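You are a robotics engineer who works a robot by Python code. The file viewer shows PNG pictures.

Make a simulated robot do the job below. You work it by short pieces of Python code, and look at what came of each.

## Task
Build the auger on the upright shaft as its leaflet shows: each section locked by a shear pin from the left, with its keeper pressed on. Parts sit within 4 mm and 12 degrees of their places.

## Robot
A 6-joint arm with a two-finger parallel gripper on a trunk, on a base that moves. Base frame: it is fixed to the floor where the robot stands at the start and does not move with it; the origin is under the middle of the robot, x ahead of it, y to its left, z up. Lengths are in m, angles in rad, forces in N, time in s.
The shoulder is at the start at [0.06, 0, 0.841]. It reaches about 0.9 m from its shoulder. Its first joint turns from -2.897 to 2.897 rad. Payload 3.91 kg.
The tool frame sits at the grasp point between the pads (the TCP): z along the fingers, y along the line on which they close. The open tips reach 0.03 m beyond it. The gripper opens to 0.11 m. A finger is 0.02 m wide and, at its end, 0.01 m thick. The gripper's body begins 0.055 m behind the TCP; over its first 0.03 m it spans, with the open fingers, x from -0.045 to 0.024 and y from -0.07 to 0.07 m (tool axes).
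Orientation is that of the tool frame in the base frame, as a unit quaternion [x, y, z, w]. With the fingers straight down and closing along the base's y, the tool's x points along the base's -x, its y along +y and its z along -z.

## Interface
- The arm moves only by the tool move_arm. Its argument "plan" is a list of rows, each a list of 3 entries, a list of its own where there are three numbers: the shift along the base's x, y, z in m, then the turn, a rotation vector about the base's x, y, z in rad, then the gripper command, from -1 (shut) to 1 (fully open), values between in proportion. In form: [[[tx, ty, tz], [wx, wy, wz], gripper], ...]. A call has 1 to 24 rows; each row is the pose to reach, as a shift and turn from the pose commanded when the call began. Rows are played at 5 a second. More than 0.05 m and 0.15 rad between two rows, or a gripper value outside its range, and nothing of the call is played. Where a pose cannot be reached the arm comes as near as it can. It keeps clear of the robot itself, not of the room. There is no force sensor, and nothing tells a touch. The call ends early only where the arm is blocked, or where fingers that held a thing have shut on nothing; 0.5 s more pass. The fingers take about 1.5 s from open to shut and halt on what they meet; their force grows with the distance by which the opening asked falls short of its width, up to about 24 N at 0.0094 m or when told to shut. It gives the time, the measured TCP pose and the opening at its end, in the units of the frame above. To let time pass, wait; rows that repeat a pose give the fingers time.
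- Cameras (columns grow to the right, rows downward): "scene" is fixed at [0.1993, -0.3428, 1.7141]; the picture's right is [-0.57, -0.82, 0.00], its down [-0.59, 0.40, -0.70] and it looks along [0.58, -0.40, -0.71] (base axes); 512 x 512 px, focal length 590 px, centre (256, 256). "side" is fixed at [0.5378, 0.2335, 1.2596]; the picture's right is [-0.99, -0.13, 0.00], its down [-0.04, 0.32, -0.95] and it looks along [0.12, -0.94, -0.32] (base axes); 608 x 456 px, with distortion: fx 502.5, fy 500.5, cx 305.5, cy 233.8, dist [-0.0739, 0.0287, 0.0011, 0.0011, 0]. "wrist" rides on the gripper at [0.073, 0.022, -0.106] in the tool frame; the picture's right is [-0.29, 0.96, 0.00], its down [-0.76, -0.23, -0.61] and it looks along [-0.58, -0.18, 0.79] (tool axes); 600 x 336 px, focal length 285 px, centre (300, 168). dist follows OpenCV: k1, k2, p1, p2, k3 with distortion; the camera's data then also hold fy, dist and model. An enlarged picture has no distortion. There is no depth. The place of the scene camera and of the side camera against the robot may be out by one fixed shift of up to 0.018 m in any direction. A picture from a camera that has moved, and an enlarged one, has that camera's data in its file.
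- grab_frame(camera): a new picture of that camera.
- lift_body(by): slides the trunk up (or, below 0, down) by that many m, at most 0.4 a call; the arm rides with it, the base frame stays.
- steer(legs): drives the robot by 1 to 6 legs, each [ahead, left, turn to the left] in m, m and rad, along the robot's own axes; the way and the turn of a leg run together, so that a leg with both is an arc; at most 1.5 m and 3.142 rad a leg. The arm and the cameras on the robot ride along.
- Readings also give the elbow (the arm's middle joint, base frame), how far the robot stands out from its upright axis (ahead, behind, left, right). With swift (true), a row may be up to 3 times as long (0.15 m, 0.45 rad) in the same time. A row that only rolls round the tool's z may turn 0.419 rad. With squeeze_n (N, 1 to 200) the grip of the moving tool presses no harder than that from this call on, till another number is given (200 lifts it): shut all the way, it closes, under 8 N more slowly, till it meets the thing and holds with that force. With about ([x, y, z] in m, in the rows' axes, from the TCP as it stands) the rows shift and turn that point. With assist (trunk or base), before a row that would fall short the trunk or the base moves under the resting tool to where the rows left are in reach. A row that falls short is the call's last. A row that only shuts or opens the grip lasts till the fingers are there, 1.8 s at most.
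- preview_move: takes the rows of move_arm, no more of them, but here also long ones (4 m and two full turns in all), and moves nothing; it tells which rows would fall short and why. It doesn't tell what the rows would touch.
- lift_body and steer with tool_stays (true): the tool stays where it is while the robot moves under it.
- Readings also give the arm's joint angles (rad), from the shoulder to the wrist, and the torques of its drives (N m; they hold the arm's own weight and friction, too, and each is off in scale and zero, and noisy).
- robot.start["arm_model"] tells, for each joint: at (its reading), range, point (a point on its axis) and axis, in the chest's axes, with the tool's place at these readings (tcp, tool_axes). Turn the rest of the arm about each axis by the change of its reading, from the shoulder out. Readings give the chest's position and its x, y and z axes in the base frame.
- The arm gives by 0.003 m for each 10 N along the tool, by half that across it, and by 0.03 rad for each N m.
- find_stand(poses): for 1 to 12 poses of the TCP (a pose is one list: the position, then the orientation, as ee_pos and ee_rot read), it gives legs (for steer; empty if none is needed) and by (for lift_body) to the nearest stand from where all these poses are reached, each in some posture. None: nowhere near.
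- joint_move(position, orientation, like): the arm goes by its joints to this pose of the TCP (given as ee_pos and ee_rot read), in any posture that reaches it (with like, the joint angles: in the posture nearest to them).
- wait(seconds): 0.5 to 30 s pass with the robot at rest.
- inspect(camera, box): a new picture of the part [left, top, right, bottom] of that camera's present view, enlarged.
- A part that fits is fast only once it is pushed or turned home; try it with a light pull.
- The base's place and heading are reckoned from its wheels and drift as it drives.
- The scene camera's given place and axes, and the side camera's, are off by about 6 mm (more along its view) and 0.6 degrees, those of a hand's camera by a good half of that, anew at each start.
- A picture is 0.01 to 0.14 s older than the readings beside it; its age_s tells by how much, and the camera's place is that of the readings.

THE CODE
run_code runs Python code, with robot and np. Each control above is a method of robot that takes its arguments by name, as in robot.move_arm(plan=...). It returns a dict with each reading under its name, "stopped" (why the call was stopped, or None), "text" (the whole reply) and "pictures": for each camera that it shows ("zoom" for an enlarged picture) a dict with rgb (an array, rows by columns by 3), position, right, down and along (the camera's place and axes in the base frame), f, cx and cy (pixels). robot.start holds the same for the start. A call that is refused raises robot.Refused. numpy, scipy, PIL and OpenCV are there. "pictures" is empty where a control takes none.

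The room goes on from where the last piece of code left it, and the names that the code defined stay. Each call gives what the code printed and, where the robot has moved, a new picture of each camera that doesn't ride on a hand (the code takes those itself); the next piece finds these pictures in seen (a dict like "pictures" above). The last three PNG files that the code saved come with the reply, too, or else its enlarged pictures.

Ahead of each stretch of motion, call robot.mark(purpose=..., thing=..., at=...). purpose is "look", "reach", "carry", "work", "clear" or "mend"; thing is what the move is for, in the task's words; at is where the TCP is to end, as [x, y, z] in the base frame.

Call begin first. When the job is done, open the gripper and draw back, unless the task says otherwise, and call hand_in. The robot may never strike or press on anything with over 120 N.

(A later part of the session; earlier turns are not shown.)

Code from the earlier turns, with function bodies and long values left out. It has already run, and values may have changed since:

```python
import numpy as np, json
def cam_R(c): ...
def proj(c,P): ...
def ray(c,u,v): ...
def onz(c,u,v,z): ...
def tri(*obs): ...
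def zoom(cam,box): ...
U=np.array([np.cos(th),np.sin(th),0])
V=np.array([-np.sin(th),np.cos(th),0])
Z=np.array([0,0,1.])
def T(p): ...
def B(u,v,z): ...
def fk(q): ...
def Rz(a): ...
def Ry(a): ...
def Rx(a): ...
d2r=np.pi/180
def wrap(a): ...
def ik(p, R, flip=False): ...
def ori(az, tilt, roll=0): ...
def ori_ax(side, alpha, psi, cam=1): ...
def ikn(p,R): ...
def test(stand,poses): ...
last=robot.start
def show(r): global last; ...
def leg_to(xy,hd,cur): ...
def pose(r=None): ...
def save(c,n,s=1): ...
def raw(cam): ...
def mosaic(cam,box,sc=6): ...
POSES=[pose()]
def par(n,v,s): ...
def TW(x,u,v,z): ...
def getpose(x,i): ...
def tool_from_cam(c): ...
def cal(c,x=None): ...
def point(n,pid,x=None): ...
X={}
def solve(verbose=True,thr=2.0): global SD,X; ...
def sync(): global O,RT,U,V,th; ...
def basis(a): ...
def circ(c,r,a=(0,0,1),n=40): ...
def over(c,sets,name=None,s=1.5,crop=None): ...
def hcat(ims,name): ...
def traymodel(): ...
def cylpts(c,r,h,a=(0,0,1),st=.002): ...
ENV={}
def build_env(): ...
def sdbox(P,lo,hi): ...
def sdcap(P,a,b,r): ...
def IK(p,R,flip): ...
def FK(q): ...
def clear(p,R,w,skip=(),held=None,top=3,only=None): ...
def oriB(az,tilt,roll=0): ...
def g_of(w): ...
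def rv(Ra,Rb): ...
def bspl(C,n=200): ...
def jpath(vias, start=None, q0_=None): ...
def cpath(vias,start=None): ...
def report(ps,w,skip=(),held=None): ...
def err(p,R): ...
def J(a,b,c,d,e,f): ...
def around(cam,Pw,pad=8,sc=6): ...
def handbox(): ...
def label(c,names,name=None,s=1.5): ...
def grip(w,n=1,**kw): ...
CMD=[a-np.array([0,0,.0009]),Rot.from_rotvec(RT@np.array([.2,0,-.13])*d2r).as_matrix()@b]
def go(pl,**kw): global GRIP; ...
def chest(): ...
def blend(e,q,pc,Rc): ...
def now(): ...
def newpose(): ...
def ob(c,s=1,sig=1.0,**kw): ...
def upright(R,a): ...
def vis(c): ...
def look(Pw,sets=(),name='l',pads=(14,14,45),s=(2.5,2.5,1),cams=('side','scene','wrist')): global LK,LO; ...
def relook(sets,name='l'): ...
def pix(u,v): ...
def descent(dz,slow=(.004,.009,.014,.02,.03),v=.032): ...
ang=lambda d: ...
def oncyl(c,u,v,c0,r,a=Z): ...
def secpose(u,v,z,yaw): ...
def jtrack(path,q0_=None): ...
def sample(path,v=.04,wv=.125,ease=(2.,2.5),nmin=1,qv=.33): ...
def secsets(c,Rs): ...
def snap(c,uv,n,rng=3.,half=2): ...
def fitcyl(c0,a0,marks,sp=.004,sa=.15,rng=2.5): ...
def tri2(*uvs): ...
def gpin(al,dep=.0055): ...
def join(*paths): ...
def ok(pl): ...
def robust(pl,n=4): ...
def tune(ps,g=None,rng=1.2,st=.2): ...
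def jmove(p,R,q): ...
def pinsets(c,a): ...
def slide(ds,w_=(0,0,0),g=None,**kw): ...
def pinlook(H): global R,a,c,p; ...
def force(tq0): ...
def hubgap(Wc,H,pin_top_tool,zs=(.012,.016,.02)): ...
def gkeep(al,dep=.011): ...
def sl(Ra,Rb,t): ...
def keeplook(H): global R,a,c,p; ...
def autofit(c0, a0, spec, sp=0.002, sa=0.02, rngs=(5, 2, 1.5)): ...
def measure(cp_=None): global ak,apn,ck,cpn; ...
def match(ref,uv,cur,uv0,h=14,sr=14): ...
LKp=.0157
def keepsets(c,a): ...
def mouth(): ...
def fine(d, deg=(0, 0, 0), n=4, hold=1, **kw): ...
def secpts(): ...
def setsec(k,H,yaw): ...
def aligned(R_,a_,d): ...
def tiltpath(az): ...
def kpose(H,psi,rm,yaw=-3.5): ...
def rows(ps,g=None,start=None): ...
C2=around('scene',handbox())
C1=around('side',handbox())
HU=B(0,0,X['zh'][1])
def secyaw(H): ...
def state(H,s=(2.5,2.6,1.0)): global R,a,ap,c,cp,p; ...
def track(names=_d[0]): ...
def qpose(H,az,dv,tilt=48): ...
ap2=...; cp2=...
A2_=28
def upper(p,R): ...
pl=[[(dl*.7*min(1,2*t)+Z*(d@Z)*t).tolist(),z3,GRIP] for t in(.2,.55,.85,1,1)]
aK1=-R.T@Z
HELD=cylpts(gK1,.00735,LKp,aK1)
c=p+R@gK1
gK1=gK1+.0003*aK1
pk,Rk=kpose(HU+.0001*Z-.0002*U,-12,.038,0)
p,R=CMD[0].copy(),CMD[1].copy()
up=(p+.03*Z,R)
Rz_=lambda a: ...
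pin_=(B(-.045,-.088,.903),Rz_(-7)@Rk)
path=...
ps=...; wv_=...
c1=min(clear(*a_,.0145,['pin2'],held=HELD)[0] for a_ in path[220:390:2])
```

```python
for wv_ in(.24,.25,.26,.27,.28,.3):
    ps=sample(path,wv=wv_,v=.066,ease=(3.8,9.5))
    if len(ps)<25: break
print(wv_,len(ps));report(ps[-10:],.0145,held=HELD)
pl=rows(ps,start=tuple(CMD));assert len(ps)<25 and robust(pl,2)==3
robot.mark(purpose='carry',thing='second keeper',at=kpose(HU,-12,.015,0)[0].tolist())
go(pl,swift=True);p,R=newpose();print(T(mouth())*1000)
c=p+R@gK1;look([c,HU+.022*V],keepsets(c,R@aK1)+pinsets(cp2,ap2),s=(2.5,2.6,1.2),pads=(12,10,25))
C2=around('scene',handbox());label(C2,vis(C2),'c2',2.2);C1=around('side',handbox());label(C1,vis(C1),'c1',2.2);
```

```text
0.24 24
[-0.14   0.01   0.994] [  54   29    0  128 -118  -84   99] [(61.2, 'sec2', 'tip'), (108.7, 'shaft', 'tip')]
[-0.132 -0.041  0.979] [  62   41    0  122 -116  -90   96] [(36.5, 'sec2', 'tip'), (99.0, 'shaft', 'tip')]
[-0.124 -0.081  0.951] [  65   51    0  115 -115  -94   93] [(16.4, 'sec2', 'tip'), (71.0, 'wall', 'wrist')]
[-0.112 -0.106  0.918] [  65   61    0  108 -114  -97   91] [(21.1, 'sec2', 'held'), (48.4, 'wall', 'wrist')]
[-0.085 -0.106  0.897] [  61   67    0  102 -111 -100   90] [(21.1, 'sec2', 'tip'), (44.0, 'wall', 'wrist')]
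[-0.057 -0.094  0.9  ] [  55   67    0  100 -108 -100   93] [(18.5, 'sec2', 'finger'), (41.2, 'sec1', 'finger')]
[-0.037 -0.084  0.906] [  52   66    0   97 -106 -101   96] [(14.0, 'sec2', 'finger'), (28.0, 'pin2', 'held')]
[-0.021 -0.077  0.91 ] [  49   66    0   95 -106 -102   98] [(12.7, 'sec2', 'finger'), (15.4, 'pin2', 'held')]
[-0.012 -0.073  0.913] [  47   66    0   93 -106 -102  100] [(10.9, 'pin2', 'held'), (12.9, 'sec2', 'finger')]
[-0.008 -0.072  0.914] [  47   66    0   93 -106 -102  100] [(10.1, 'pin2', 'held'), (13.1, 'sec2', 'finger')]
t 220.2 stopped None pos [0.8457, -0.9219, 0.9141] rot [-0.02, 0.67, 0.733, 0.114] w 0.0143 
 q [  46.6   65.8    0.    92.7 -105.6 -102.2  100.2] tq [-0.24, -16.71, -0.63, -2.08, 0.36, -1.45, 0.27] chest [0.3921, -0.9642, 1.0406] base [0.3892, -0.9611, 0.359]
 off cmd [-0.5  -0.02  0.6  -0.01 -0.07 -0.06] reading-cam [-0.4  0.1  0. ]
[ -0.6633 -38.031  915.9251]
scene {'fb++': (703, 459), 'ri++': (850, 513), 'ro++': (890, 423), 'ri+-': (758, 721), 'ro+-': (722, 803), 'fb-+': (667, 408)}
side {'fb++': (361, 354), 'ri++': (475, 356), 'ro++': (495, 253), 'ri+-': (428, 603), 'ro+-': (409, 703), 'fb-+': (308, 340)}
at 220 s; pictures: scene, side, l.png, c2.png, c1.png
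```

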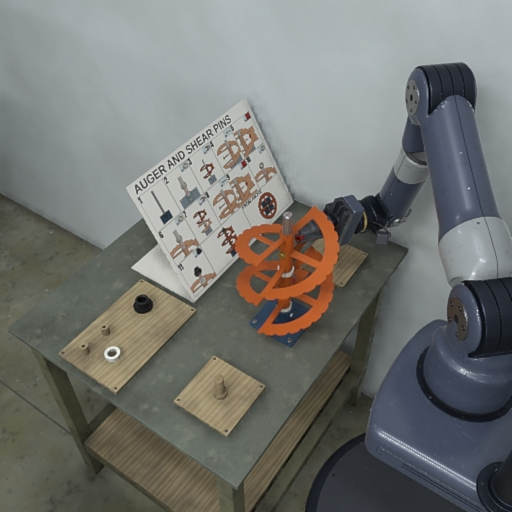

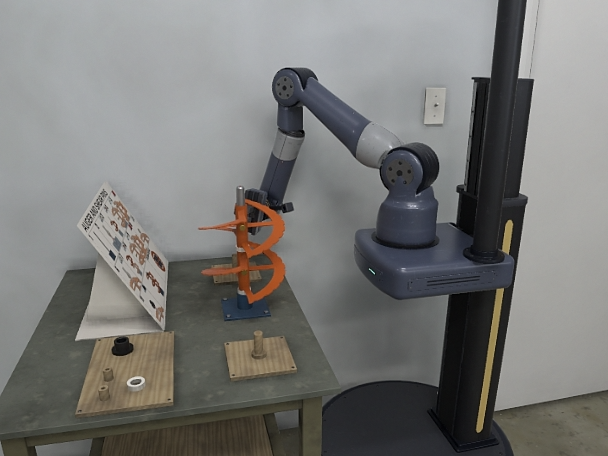

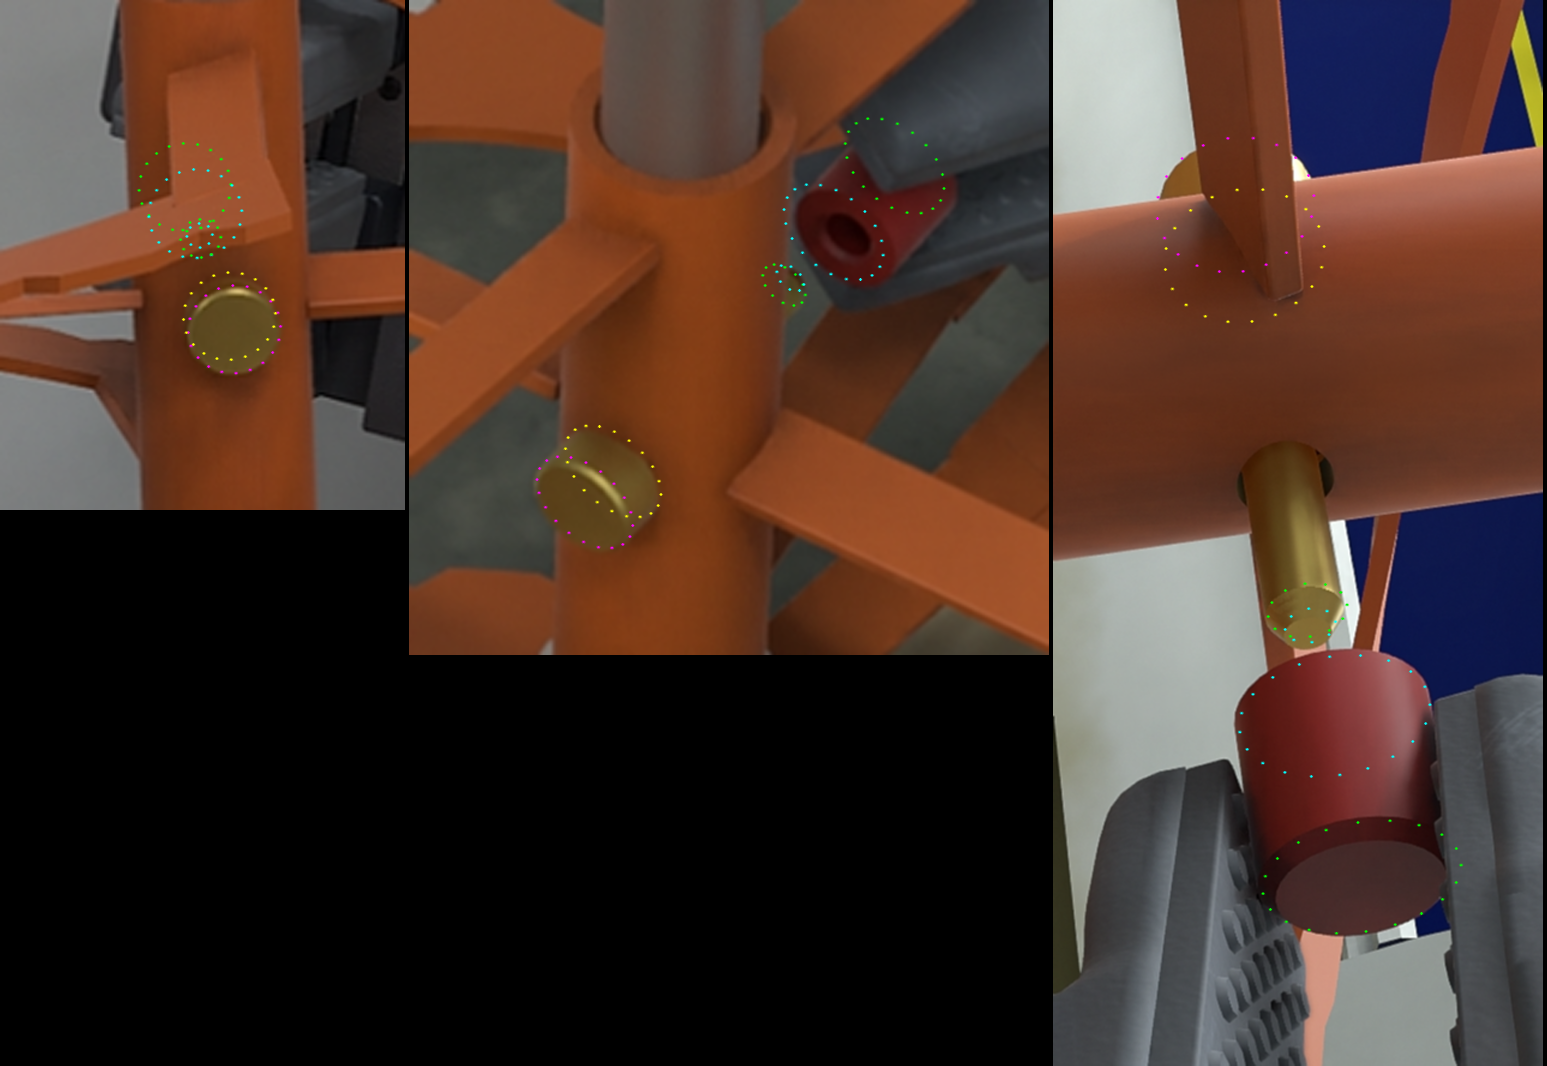

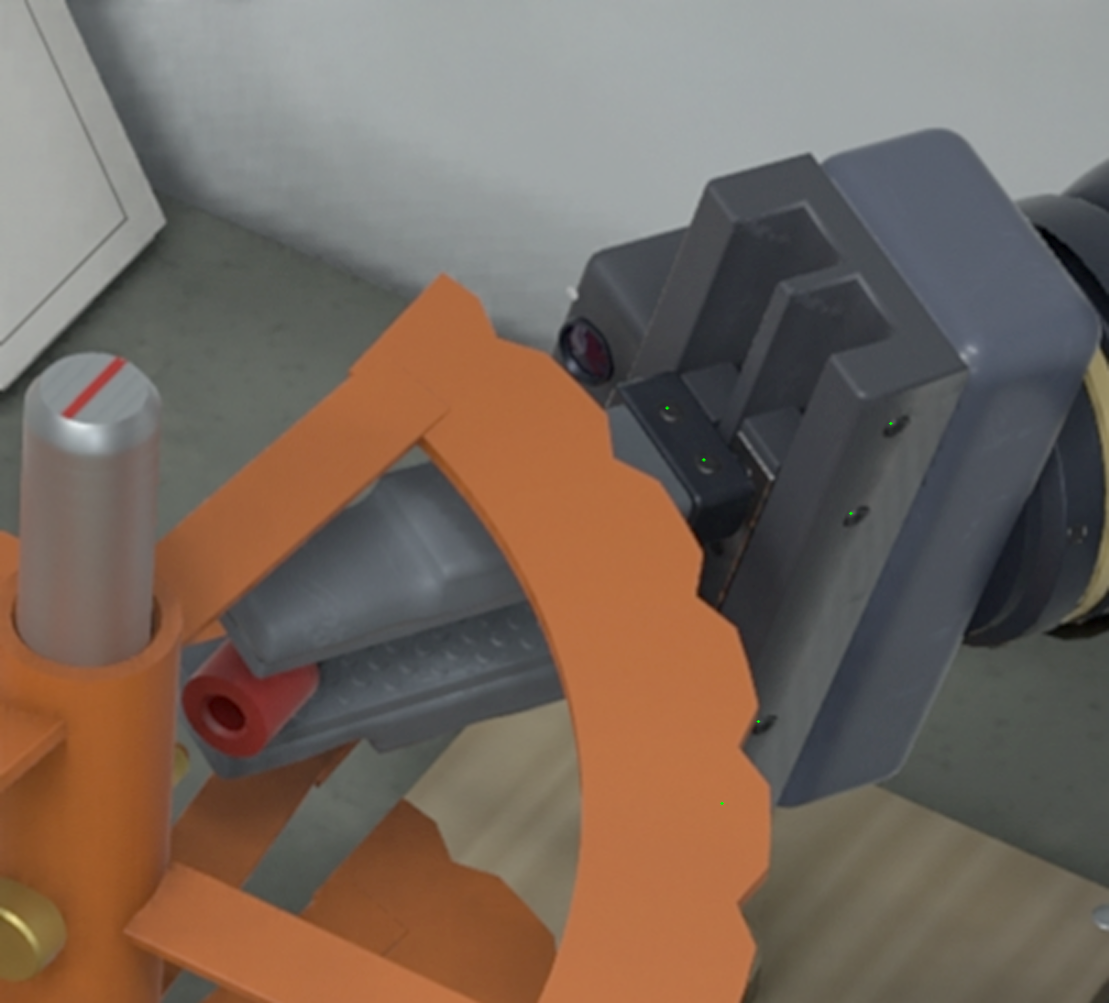

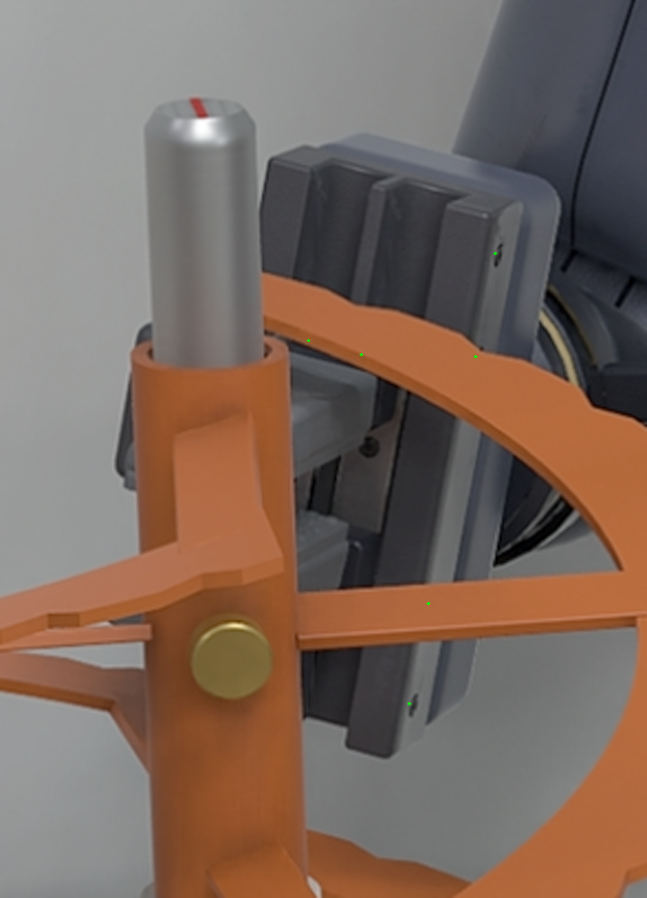

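```python
ob(C2,2.2,**{'ri++':(856,516),'ro++':(896,425.5),'ri+-':(764,724),'fb++':(705,465),'fb-+':(668,413)});ob(C1,2.2,**{'ro++':(498,254),'ro+-':(413,705)})
pid=len(POSES)-1;p0=POSES[-1][0].copy();solve([f'pose{pid}']);p,R=getpose(X,pid);print('pose shift',RT.T@(p-p0)*1000)
ck,ak=fitcyl(p+R@gK1,R@aK1,[((.00735,None),[(1243,760),(1432,712),(915,250),(830,168)]),((.00735,LKp),[(1255,682),(1300,657),(1350,649),(1400,660),(797,215),(806,252),(835,281),(865,288)]),((.00735,.001),[(1310,833),(1360,817),(1410,823)]),((0,LKp),[(847,235)])],sp=.001,sa=.02,rng=2)
print('mouth',T(ck+LKp*ak)*1000,R.T@(ck-p),gK1,R.T@ak,aK1)
cp3,ap3=fitcyl(cp2,ap2,[((.00315,None),[(1248,490),(1262,580),(1326,480),(1338,570)]),((.007,.0006),[(187,330),(200,362),(234,375),(266,362),(279,330),(537,490),(560,532),(600,549)]),((.007,.007),[(600,425),(660,495)]),((.00315,.0465),[(805,298),(797,306),(1305,587)]),((0,.0485),[(1308,633)])],sp=.001,sa=.02,rng=2)
print('tip',T(cp3+.0485*ap3)*1000)
relook(keepsets(ck,ak)+pinsets(cp3,ap3))
```

```text
rms 0.5625723507656
  out scene 0 tip+- [-2.4346  1.4056]
pose86 [-0.0004 -0.0001 -0.0002 -0.0001  0.0001 -0.    ] +- [0.0003 0.0003 0.0003 0.001  0.001  0.001 ]
pose shift [-0.4328  0.0184 -0.1629]
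res [ 0.7  0.4  0.5  1.2 -0.1  0.  -0.  -0.3  0.3 -0.  -0.1  0.1  0.3 -0.6  0.5 -0.6  1.2] sd [0.11 0.17 0.11 0.41 0.5 ]
centre [-0.0021 -0.054   0.9155] axis [-0.0114  0.9999  0.0094]
mouth [ -2.2973 -38.3089 915.6326] [ 0.0019 -0.0001  0.0193] [ 0.0011 -0.      0.0201] [0.4785 0.0081 0.8781] [ 0.4695 -0.0038  0.8829]
res [ 0.2 -0.6  1.1 -0.3 -0.3  0.2  0.   0.3  0.2  1.  -0.8 -0.4  0.7  0.3 -0.1 -1.1 -0.3  0.4 -0.1] sd [0.19 0.16 0.2  0.34 0.28]
centre [0.     0.0198 0.9148] axis [-0.0002 -1.      0.0009]
tip [  0.0097 -28.7132 914.8919]
at 220 s; pictures: l.png
```

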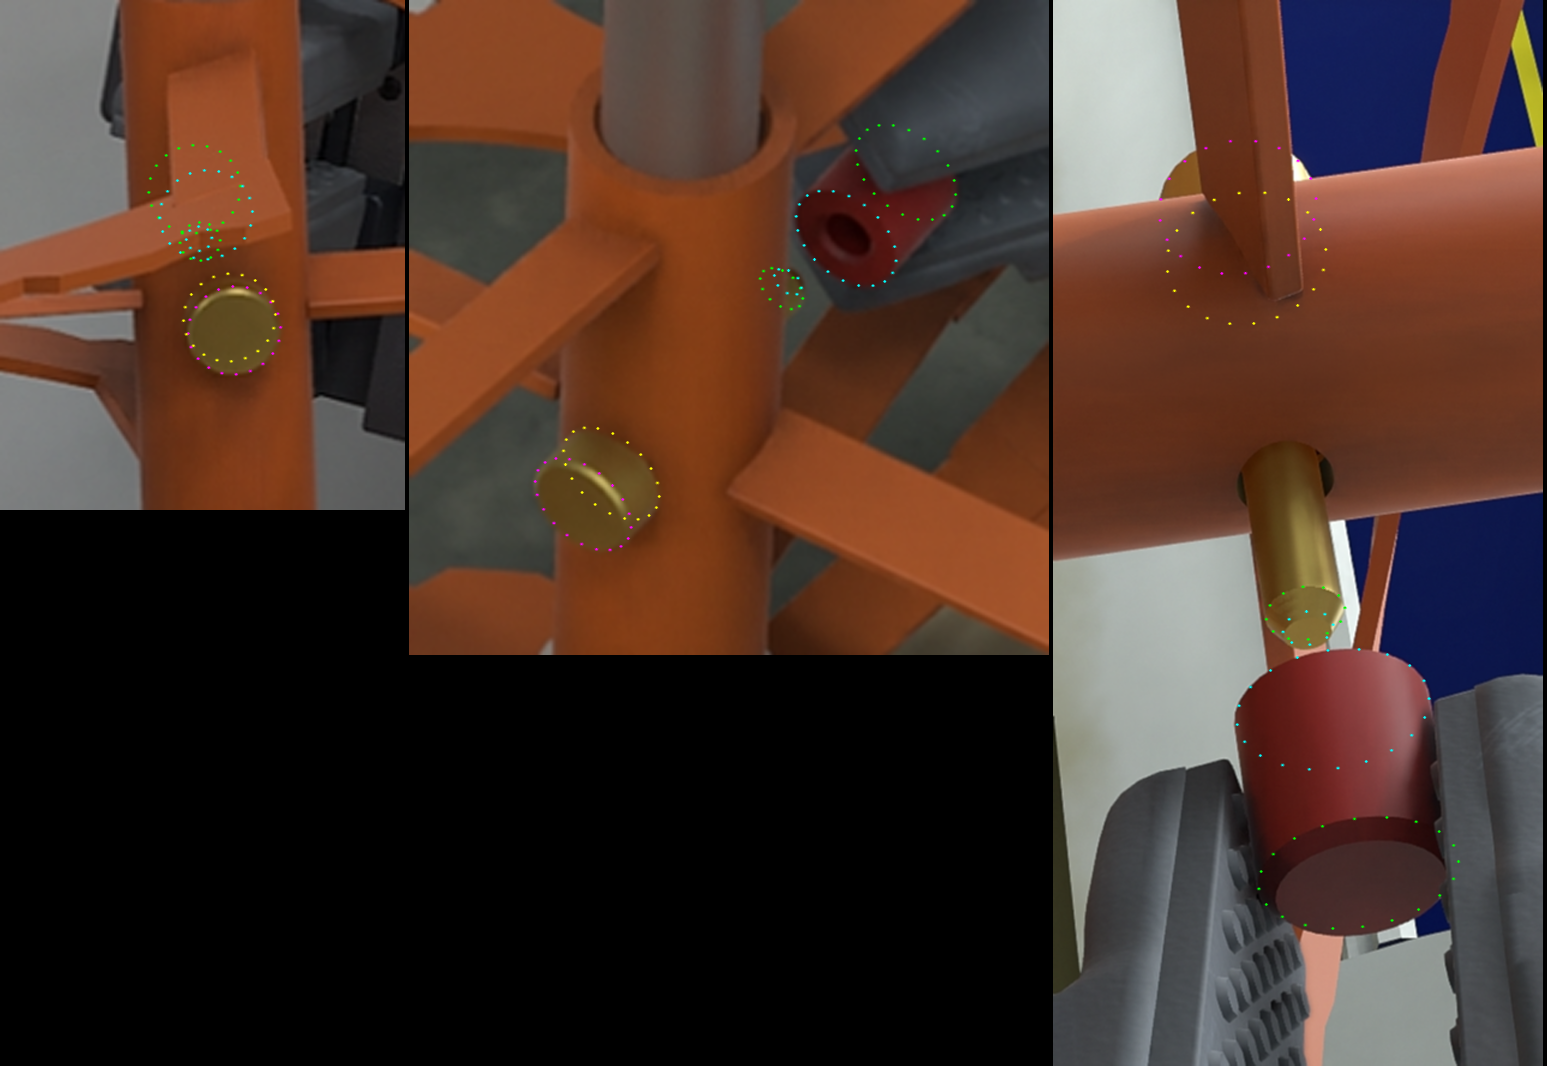

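```python
gK1=R.T@(ck-p);aK1=R.T@ak
REF={'scene':C2,'side':C1};track.__defaults__=({'scene':['ro++','ri++','ri+-','fb++','fb-+'],'side':['ro++','ro+-']},)
tq0=np.array(last['joint torques'])
robot.mark(purpose='work',thing='second keeper',at=(p+.024*V+.002*U).tolist())
slide([(.8,1,-.2),(1.7,3,-.4),(2.0,5,-.5),(2.0,6.6,-.5),(2.0,7.2,-.5),(2.0,7.2,-.5)]);newpose();p,R=track();print(T(mouth())*1000)
c=p+R@gK1;look([c,HU-.012*V],keepsets(c,R@aK1)[1:]+pinsets(cp3,ap3)[2:3]+[circ(mouth(),.0037,V,14)],s=(2.5,4.5,1.6),pads=(12,8,22),cams=('scene','wrist'))
```

```text
t 221.5 stopped None pos [0.8451, -0.9151, 0.9128] rot [-0.02, 0.671, 0.733, 0.114] w 0.0143 
 q [  45.6   65.7    0.    93.5 -104.8 -101.7   99.6] tq [-0.06, -16.26, -0.68, -1.95, 0.36, -1.55, 0.27] chest [0.3921, -0.9642, 1.0406] base [0.3892, -0.9611, 0.359]
 off cmd [-0.55  0.32  0.18  0.   -0.04 -0.06] reading-cam [-0.5 -0.9 -0.4]
tracked 5 shift [-0.1323  0.0931  0.0804] rms 1.18
[ -0.0518 -30.6961 914.9671]
at 222 s; pictures: scene, side, l.png
```

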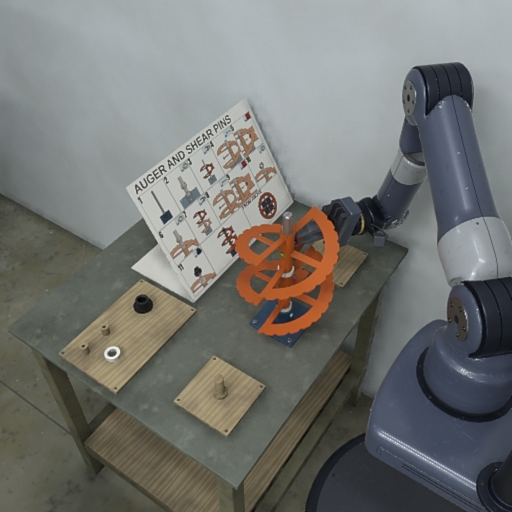

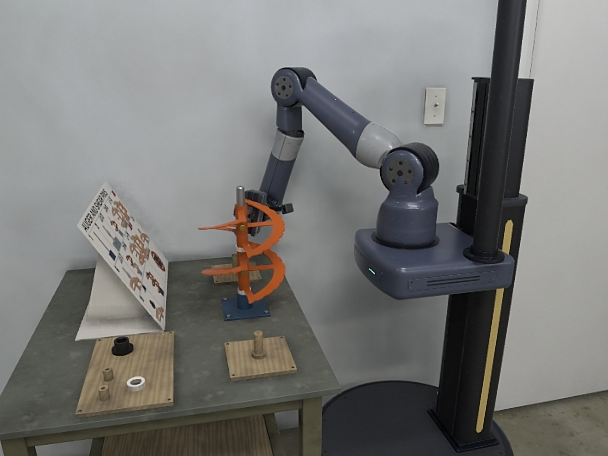

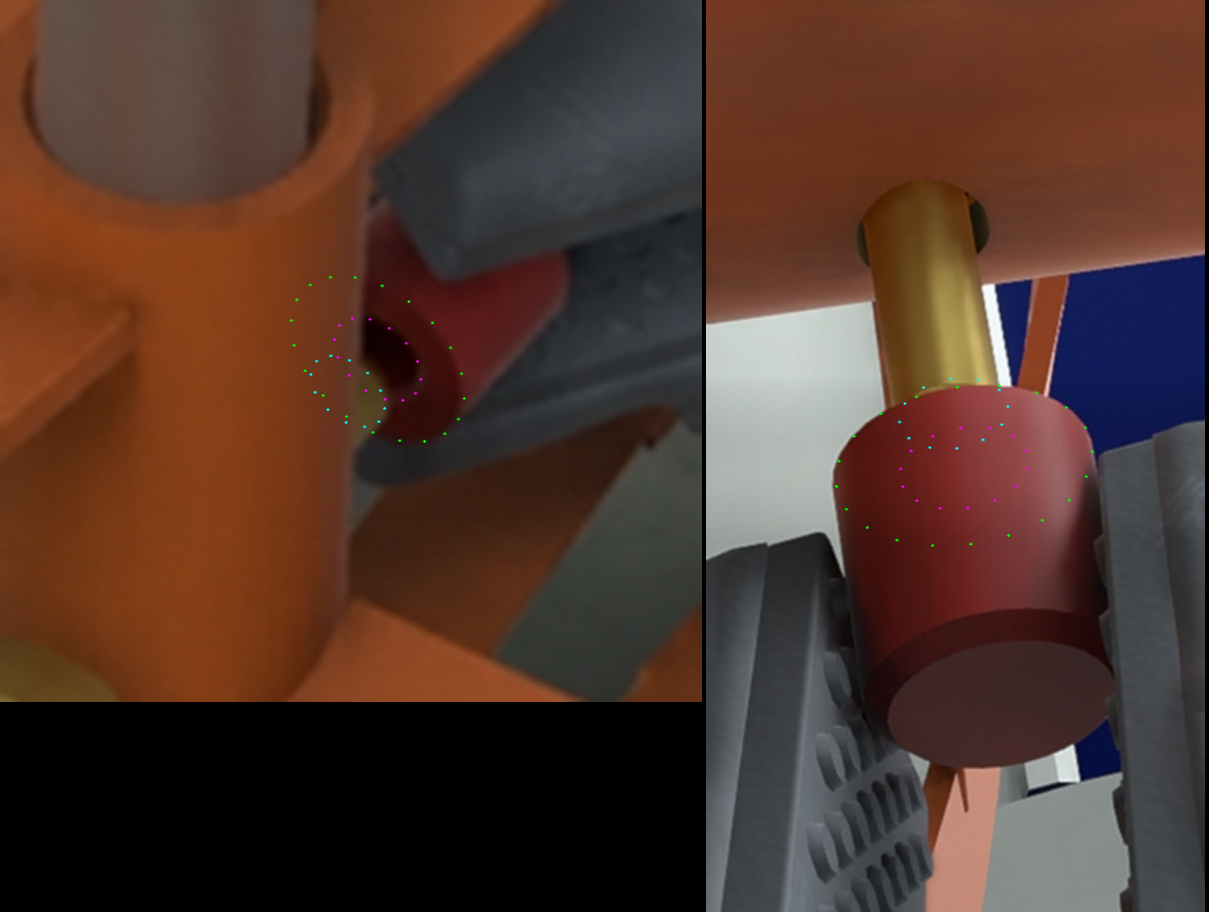

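```python
slide([(-.05,.6,-.25),(-.1,1.5,-.35),(-.1,2.7,-.35),(-.1,4,-.35),(-.1,5.4,-.35),(-.1,6.5,-.35)]);newpose();track()
state(HU,s=(2.5,3.0,1.1))
```

```text
t 223.0 stopped None pos [0.8436, -0.9096, 0.9129] rot [-0.02, 0.67, 0.733, 0.115] w 0.0143 
 q [  45.    65.6    0.    94.3 -104.3 -101.3   98.9] tq [-0.12, -15.81, -0.69, -1.79, 0.36, -1.51, 0.27] chest [0.3921, -0.9641, 1.0406] base [0.3892, -0.9611, 0.359]
 off cmd [-0.17 -0.04  0.11 -0.09 -0.09 -0.13] reading-cam [-0.3 -1.4  0.1]
tracked 4 shift [-0.2264  0.3046 -0.0599] rms 0.14
res [-0.3  0.2  0.2  0.3  0.3  0.5 -0.2 -0.2  0.9 -0.5] sd [0.25 0.32 0.34 1.6  1.56]
centre [0.     0.0203 0.9149] axis [-0.0041 -1.      0.005 ]

head [  0.0169  20.2506 914.9155] mouth [  0.1783 -24.3413 914.3504] engaged mm 3.91 force [-1.1 -0.1 -1.6]
at 223 s; pictures: scene, side, l.png
```

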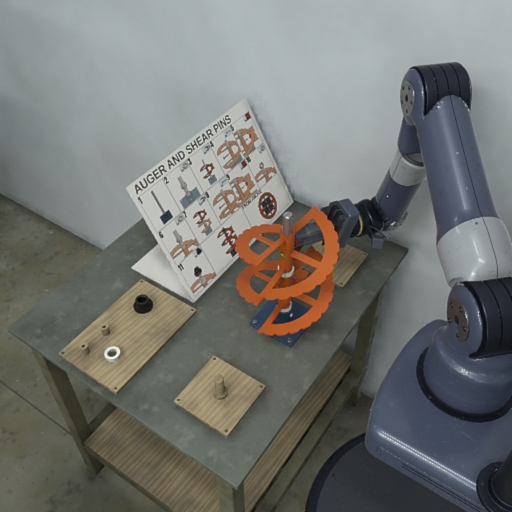

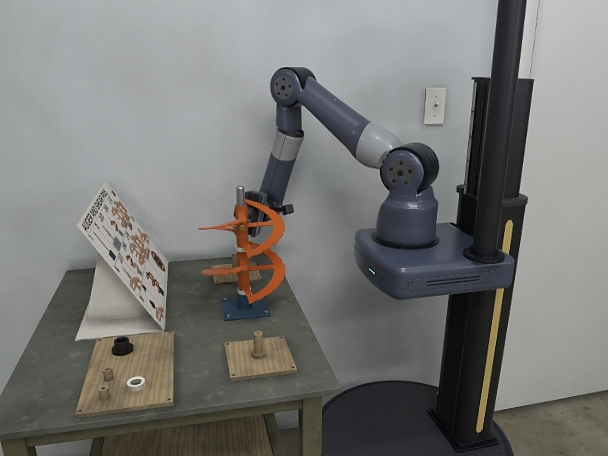

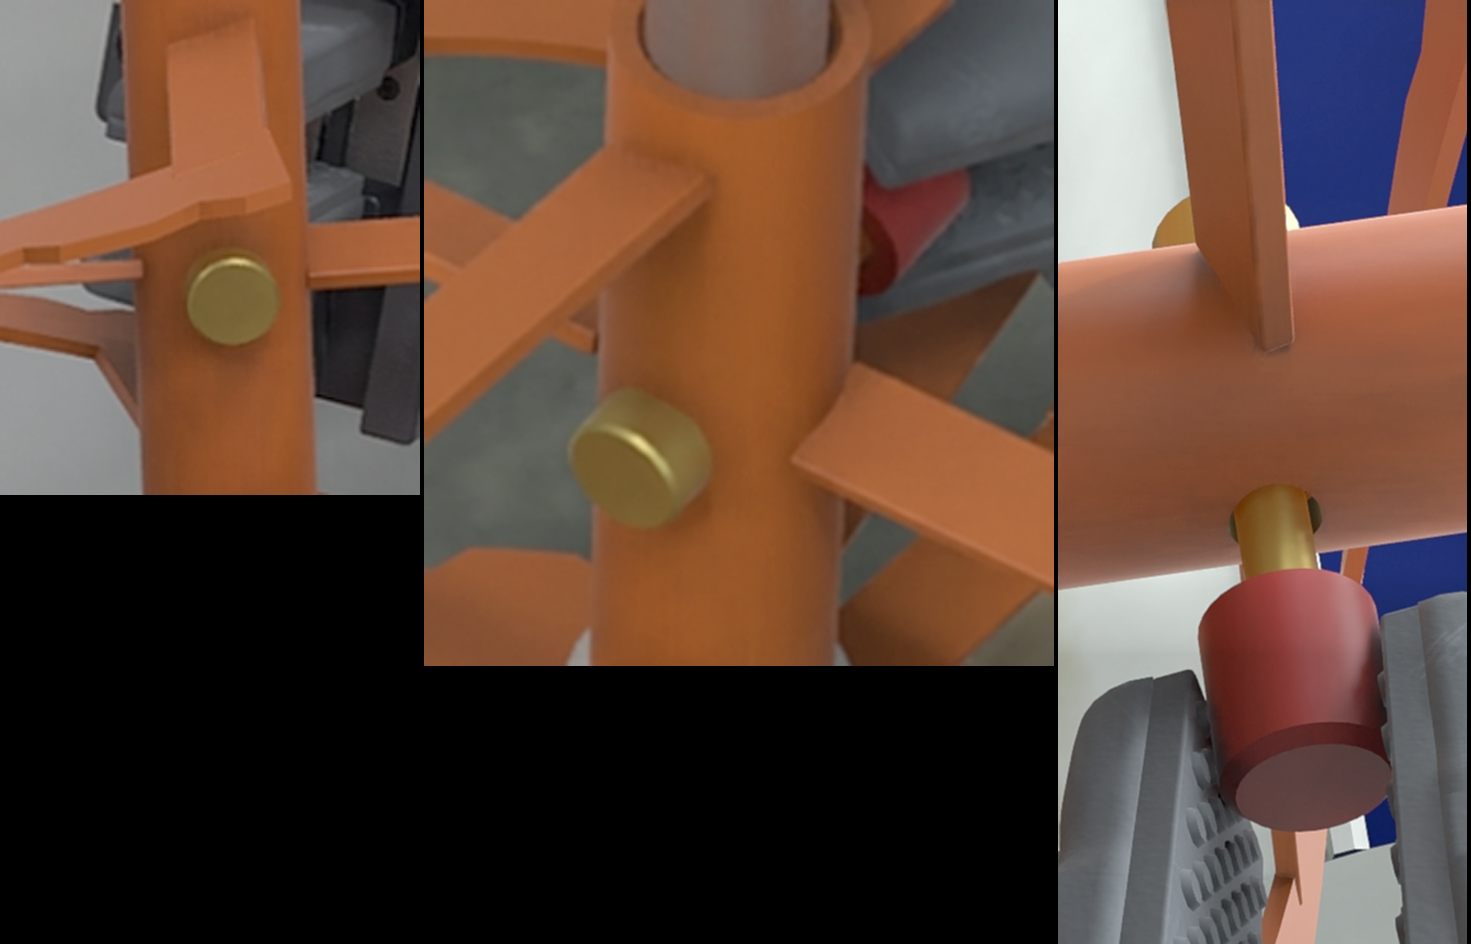

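```python
slide([(0,1,.1),(0,2.8,.2),(0,4.8,.2),(0,6.8,.2),(0,8.4,.2),(0,9.2,.2)]);newpose();track()
state(HU,s=(2.5,3.0,1.1))
ENV['keep2']=cylpts(mouth()-LKp*V,.0074,.016,V)
pq,Rq=qpose(HU,0,-.004,46);pre=pq-.058*Rq[:,2]-.003*Z;print(np.round(IK(pq,Rq,1)/d2r),np.round(IK(pre,Rq,1)/d2r),clear(pq,Rq,.066,['pin2','keep2']))
for tilt in(95,100,105,110,115,120):
    a_=qpose(HU,0,-.004,tilt);print(tilt,clear(*a_,.066,['pin2','keep2']),IK(*a_,1))
p,R=CMD[0].copy(),CMD[1].copy();ex=(p-.030*U-.022*V-.004*Z,Rz_(-5)@R)
path=join(cpath([(p-.012*U-.016*V,R),ex],tuple(CMD)),jpath([(B(-.075,-.095,.897),Rz_(-12)@Rk,1),(B(-.13,-.115,.895),Rz_(-22)@Rk,1),J(58,28,138,-85,-68,62),(pq-.13*Rq[:,2]-.025*V+.0*Z,sl(Rq,Rk,.08),1),(pre,Rq,1)],ex))
ps=sample(path,wv=.147,v=.035,ease=(3,3.5));report(ps[:7],.021);report(ps[7:],.066);print(len(ps))
```

```text
t 224.6 stopped None pos [0.8407, -0.9002, 0.9115] rot [-0.02, 0.67, 0.733, 0.115] w 0.0143 
 q [  44.    65.4    0.    95.4 -103.6 -100.7   98. ] tq [-0.41, -15.45, -0.72, -1.52, 0.32, -1.34, 0.21] chest [0.3921, -0.9642, 1.0407] base [0.3892, -0.9611, 0.359]
 off cmd [ 0.38 -0.1  -0.66 -0.12 -0.12 -0.04] reading-cam [-0.3 -0.7 -0.7]
tracked 4 shift [-0.511  -0.157  -0.0009] rms 0.41
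res [-0.9  0.8  0.  -0.   0.7  0.4 -0.5 -0.5  0.4 -0.9] sd [0.28 0.34 0.36 1.62 1.63]
centre [0.0003 0.0245 0.9163] axis [-0.0058 -0.9993 -0.0376]

head [  0.3027  24.5165 916.3326] mouth [  0.3805 -15.6565 913.8232] engaged mm 8.33 force [-1.1  0.7 -2.4]
[ 13.  23.   0. 131. -26. -21.  15.] [ 16.   9.   0. 137. -46. -16.  34.] [(5.7, 'sec2', 'finger'), (15.4, 'shaft', 'body'), (38.5, 'ring2', 'tip')]
95 [(-22.3, 'sec2', 'body'), (14.0, 'sec1', 'cam'), (19.2, 'shaft', 'tip')] [ 0.3063  1.2222  0.      2.3221 -0.3399 -2.0408 -0.1316]
100 [(-17.7, 'sec2', 'body'), (1.7, 'sec1', 'cam'), (19.2, 'shaft', 'tip')] [ 0.302   1.2922  0.      2.2772 -0.3539 -2.1514 -0.1465]
105 [(-12.5, 'sec2', 'body'), (-9.3, 'sec1', 'cam'), (19.2, 'shaft', 'tip')] [ 0.295   1.3531  0.      2.2271 -0.3646 -2.2487 -0.1574]
110 [(-15.8, 'sec1', 'cam'), (-12.5, 'sec2', 'body'), (19.2, 'shaft', 'tip')] [ 0.2858  1.4056  0.      2.1729 -0.3711 -2.3347 -0.164 ]
115 [(-10.0, 'sec2', 'body'), (-9.4, 'sec1', 'cam'), (19.2, 'shaft', 'tip')] [ 0.2748  1.451   0.      2.1154 -0.3729 -2.4111 -0.1664]
120 [(-4.7, 'sec1', 'cam'), (-4.6, 'sec2', 'body'), (19.2, 'shaft', 'tip')] [ 0.2627  1.4901  0.      2.0554 -0.3697 -2.4795 -0.1647]
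[-0.012 -0.056  0.913] [  45   65    0   95 -105 -101   98] [(1.5, 'keep2', 'tip'), (7.3, 'pin2', 'tip')]
[-0.029 -0.068  0.91 ] [  49   65    0   98 -106 -101   96] [(5.4, 'sec2', 'finger'), (13.7, 'keep2', 'tip')]
[-0.055 -0.084  0.903] [  54   66    0  101 -107 -100   92] [(9.2, 'sec2', 'finger'), (41.2, 'sec1', 'finger')]
[-0.085 -0.099  0.899] [  61   66    0  105 -108  -98   88] [(13.1, 'sec2', 'tip'), (48.4, 'sec1', 'tip')]
[-0.103 -0.104  0.909] [  65   62    0  111 -106  -94   82] [(16.8, 'sec2', 'tip'), (60.4, 'sec1', 'tip')]
[-0.103 -0.097  0.924] [  65   55    0  117 -103  -89   78] [(10.3, 'sec2', 'tip'), (71.8, 'sec1', 'tip')]
[-0.1   -0.086  0.939] [ 64  48   0 122 -99 -83  74] [(6.5, 'sec2', 'tip'), (79.5, 'keep2', 'tip')]
[-0.098 -0.071  0.951] [ 61  40   0 127 -97 -77  72] [(15.5, 'sec2', 'tip'), (72.0, 'shaft', 'tip')]
[-0.098 -0.054  0.961] [ 58  33   0 131 -96 -70  72] [(1.3, 'sec2', 'tip'), (64.3, 'shaft', 'tip')]
[-0.101 -0.04   0.968] [ 54  25   0 133 -96 -63  73] [(-4.9, 'sec2', 'tip'), (64.7, 'shaft', 'tip')]
[-0.104 -0.03   0.974] [ 50  17   0 135 -98 -56  76] [(-1.4, 'sec2', 'tip'), (68.0, 'shaft', 'tip')]
[-0.103 -0.025  0.981] [ 46  11   0 136 -99 -49  77] [(6.4, 'sec2', 'tip'), (67.8, 'shaft', 'tip')]
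[-0.095 -0.023  0.991] [ 40   6   0 136 -97 -42  77] [(17.7, 'sec2', 'tip'), (59.9, 'shaft', 'tip')]
[-0.079 -0.021  1.001] [ 33   3   0 136 -89 -33  70] [(28.5, 'sec2', 'tip'), (43.7, 'shaft', 'tip')]
[-0.061 -0.016  0.998] [ 25   4   0 137 -71 -24  56] [(25.6, 'sec2', 'tip'), (27.9, 'shaft', 'tip')]
[-0.056 -0.01   0.984] [ 19   7   0 137 -58 -19  44] [(15.3, 'sec2', 'tip'), (26.4, 'shaft', 'tip')]
[-0.056 -0.006  0.972] [ 17   9   0 137 -49 -16  37] [(10.1, 'sec2', 'tip'), (29.1, 'shaft', 'tip')]
[-0.056 -0.004  0.967] [ 16   9   0 137 -46 -16  34] [(8.5, 'sec2', 'tip'), (30.8, 'shaft', 'tip')]
18
at 225 s; pictures: scene, side, l.png
```

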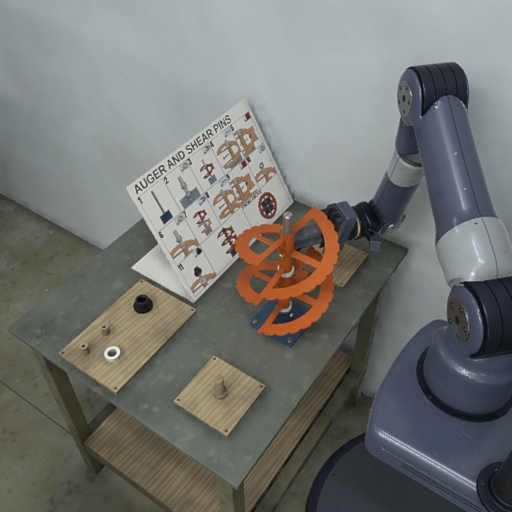

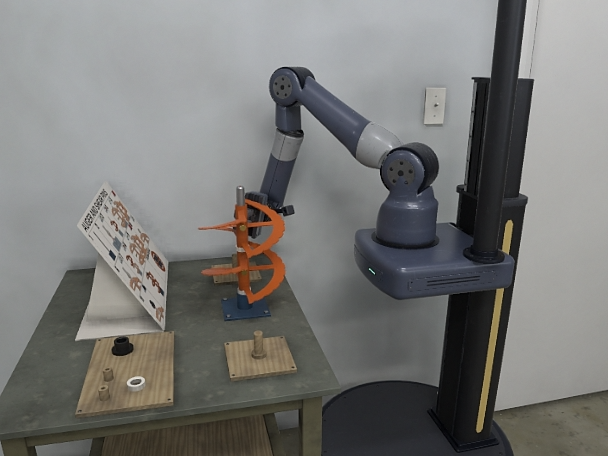

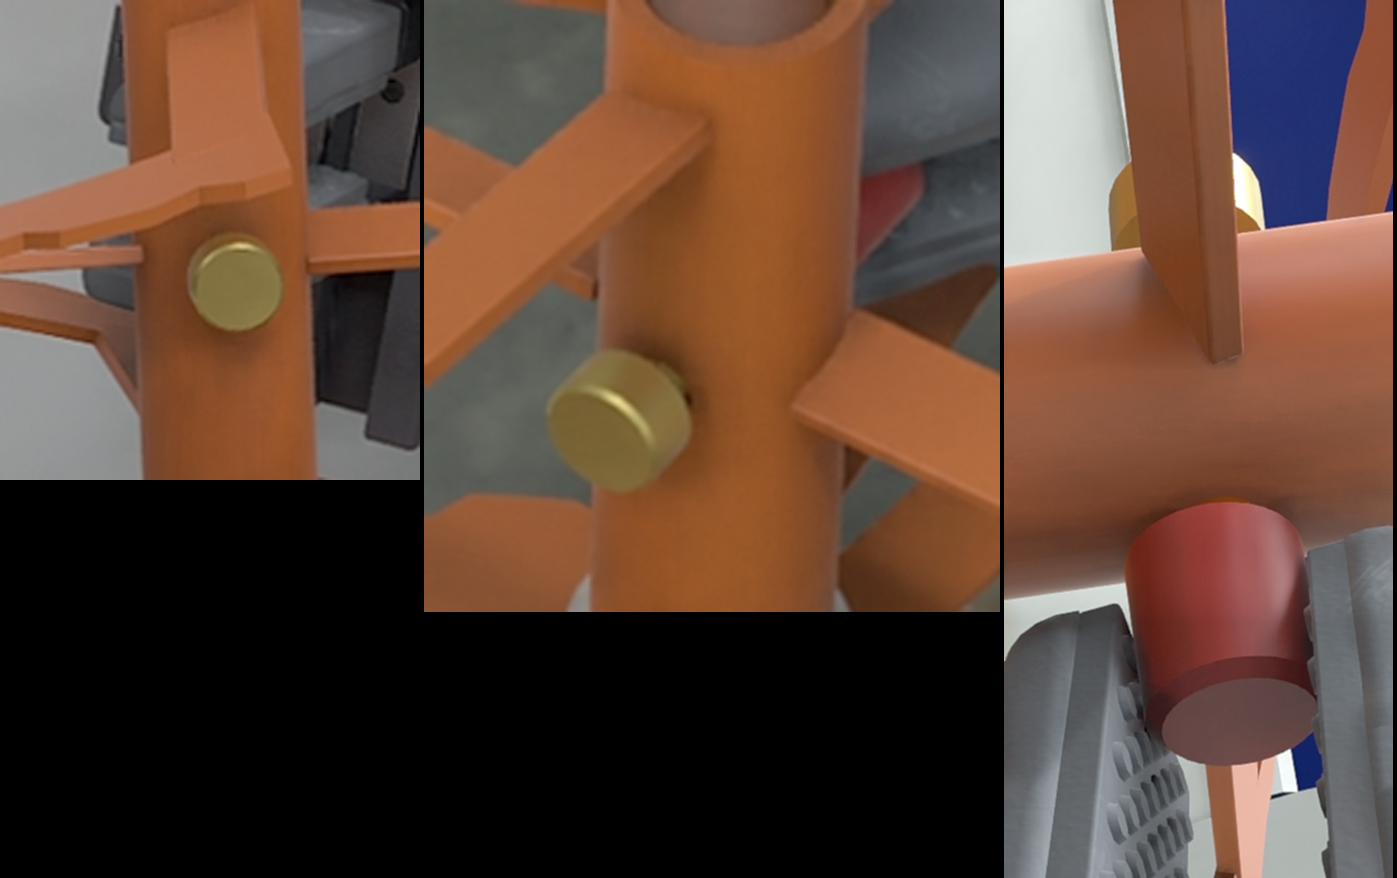

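```python
slide([(-.1,0,.7),(-.2,.3,1.1),(-.2,1.2,1.1),(-.2,2.0,1.1)]);newpose();track()
state(HU,s=(2.5,3.0,1.1))
ENV['keep2']=cylpts(mouth()-LKp*V,.0074,.016,V)
pq,Rq=qpose(HU,0,-.003,46.5);pre=pq-.058*Rq[:,2]-.003*Z
p,R=CMD[0].copy(),CMD[1].copy();ex=(p-.030*U-.024*V-.003*Z,Rz_(-5)@R)
path=join(cpath([(p-.012*U-.016*V,R),ex],tuple(CMD)),cpath([(B(-.075,-.097,.897),Rz_(-12)@Rk),(B(-.13,-.125,.895),Rz_(-20)@Rk),(B(-.125,-.115,.98),sl(Rz_(-20)@Rk,Rq,.33)),(B(-.095,-.035,1.012),sl(Rz_(-20)@Rk,Rq,.8)),(pre-.028*Rq[:,2],Rq),(pre,Rq)],ex))
ps=sample(path,wv=.147,v=.033,ease=(3,3.5));report(ps[:8],.023);report(ps[8:],.066);print(len(ps),robust(rows(ps,start=tuple(CMD))))
```

```text
t 225.5 stopped None pos [0.8395, -0.8998, 0.9148] rot [-0.02, 0.671, 0.733, 0.114] w 0.0143 
 q [  43.9   65.1    0.    95.8 -103.5 -100.7   98.1] tq [-0.2, -16.27, -0.52, -1.52, 0.36, -1.48, 0.29] chest [0.3921, -0.9641, 1.0406] base [0.3892, -0.9611, 0.359]
 off cmd [ 0.04 -0.82  0.32 -0.05 -0.06 -0.06] reading-cam [-0.7 -1.2  0.5]
tracked 4 shift [-0.2396 -0.1104 -0.3082] rms 0.48
res [-1.2  0.6 -0.2  0.3 -0.1  0.3 -0.2  0.   1.  -0.6] sd [0.28 0.32 0.35 1.61 1.56]
centre [-0.      0.0252  0.9146] axis [-0.0162 -0.9998 -0.0075]

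head [ -0.0116  25.1842 914.5746] mouth [  0.1348 -14.3371 915.632 ] engaged mm 8.98 force [-1.3  0.2 -0.6]
[-0.012 -0.053  0.914] [  45   65    0   96 -104 -101   98] [(3.3, 'keep2', 'tip'), (6.0, 'sec2', 'finger')]
[-0.026 -0.065  0.913] [  48   65    0   97 -106 -101   96] [(3.1, 'sec2', 'finger'), (12.0, 'keep2', 'tip')]
[-0.05  -0.08   0.906] [  53   65    0  101 -106 -100   93] [(5.3, 'sec2', 'finger'), (37.7, 'keep2', 'tip')]
[-0.077 -0.096  0.901] [  59   66    0  103 -108  -99   90] [(10.9, 'sec2', 'tip'), (44.7, 'sec1', 'finger')]
[-0.104 -0.111  0.902] [  65   65    0  106 -110  -97   87] [(25.2, 'sec2', 'tip'), (51.3, 'wall', 'wrist')]
[-0.122 -0.119  0.921] [  69   58    0  111 -112  -93   84] [(39.9, 'sec2', 'tip'), (51.7, 'wall', 'wrist')]
[-0.125 -0.117  0.942] [  70   50    0  115 -112  -89   83] [(41.9, 'sec2', 'tip'), (59.1, 'wall', 'wrist')]
[-0.124 -0.11   0.96 ] [  69   42    0  118 -111  -84   82] [(39.4, 'sec2', 'tip'), (72.4, 'wall', 'wrist')]
[-0.12  -0.101  0.974] [  67   35    0  122 -110  -79   81] [(39.0, 'sec2', 'tip'), (91.2, 'wall', 'wrist')]
[-0.115 -0.089  0.985] [  64   27    0  125 -108  -73   80] [(32.8, 'sec2', 'tip'), (93.7, 'shaft', 'tip')]
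[-0.11  -0.075  0.993] [  60   20    0  128 -106  -66   79] [(28.1, 'sec2', 'tip'), (81.5, 'shaft', 'tip')]
[-0.104 -0.061  0.998] [  55   14    0  131 -104  -59   78] [(24.9, 'sec2', 'tip'), (70.4, 'shaft', 'tip')]
[-0.098 -0.046  1.   ] [  48    8    0  134 -100  -49   78] [(23.4, 'sec2', 'tip'), (61.5, 'shaft', 'tip')]
[-0.091 -0.031  0.999] [ 39   3   0 136 -96 -38  76] [(24.5, 'sec2', 'tip'), (54.1, 'shaft', 'tip')]
[-0.082 -0.016  0.991] [ 27   2   0 138 -86 -24  70] [(22.7, 'sec2', 'tip'), (47.5, 'shaft', 'tip')]
[-0.072 -0.007  0.982] [ 20   4   0 138 -68 -17  54] [(15.8, 'sec2', 'tip'), (42.0, 'shaft', 'tip')]
[-0.066 -0.004  0.975] [ 17   6   0 138 -54 -16  42] [(10.1, 'sec2', 'tip'), (37.7, 'shaft', 'tip')]
[-0.06  -0.003  0.969] [ 16   8   0 137 -46 -16  34] [(8.8, 'sec2', 'tip'), (34.0, 'shaft', 'tip')]
[-0.057 -0.003  0.966] [ 16  10   0 137 -43 -16  31] [(8.9, 'sec2', 'tip'), (31.8, 'shaft', 'tip')]
19 5
at 226 s; pictures: scene, side, l.png
```

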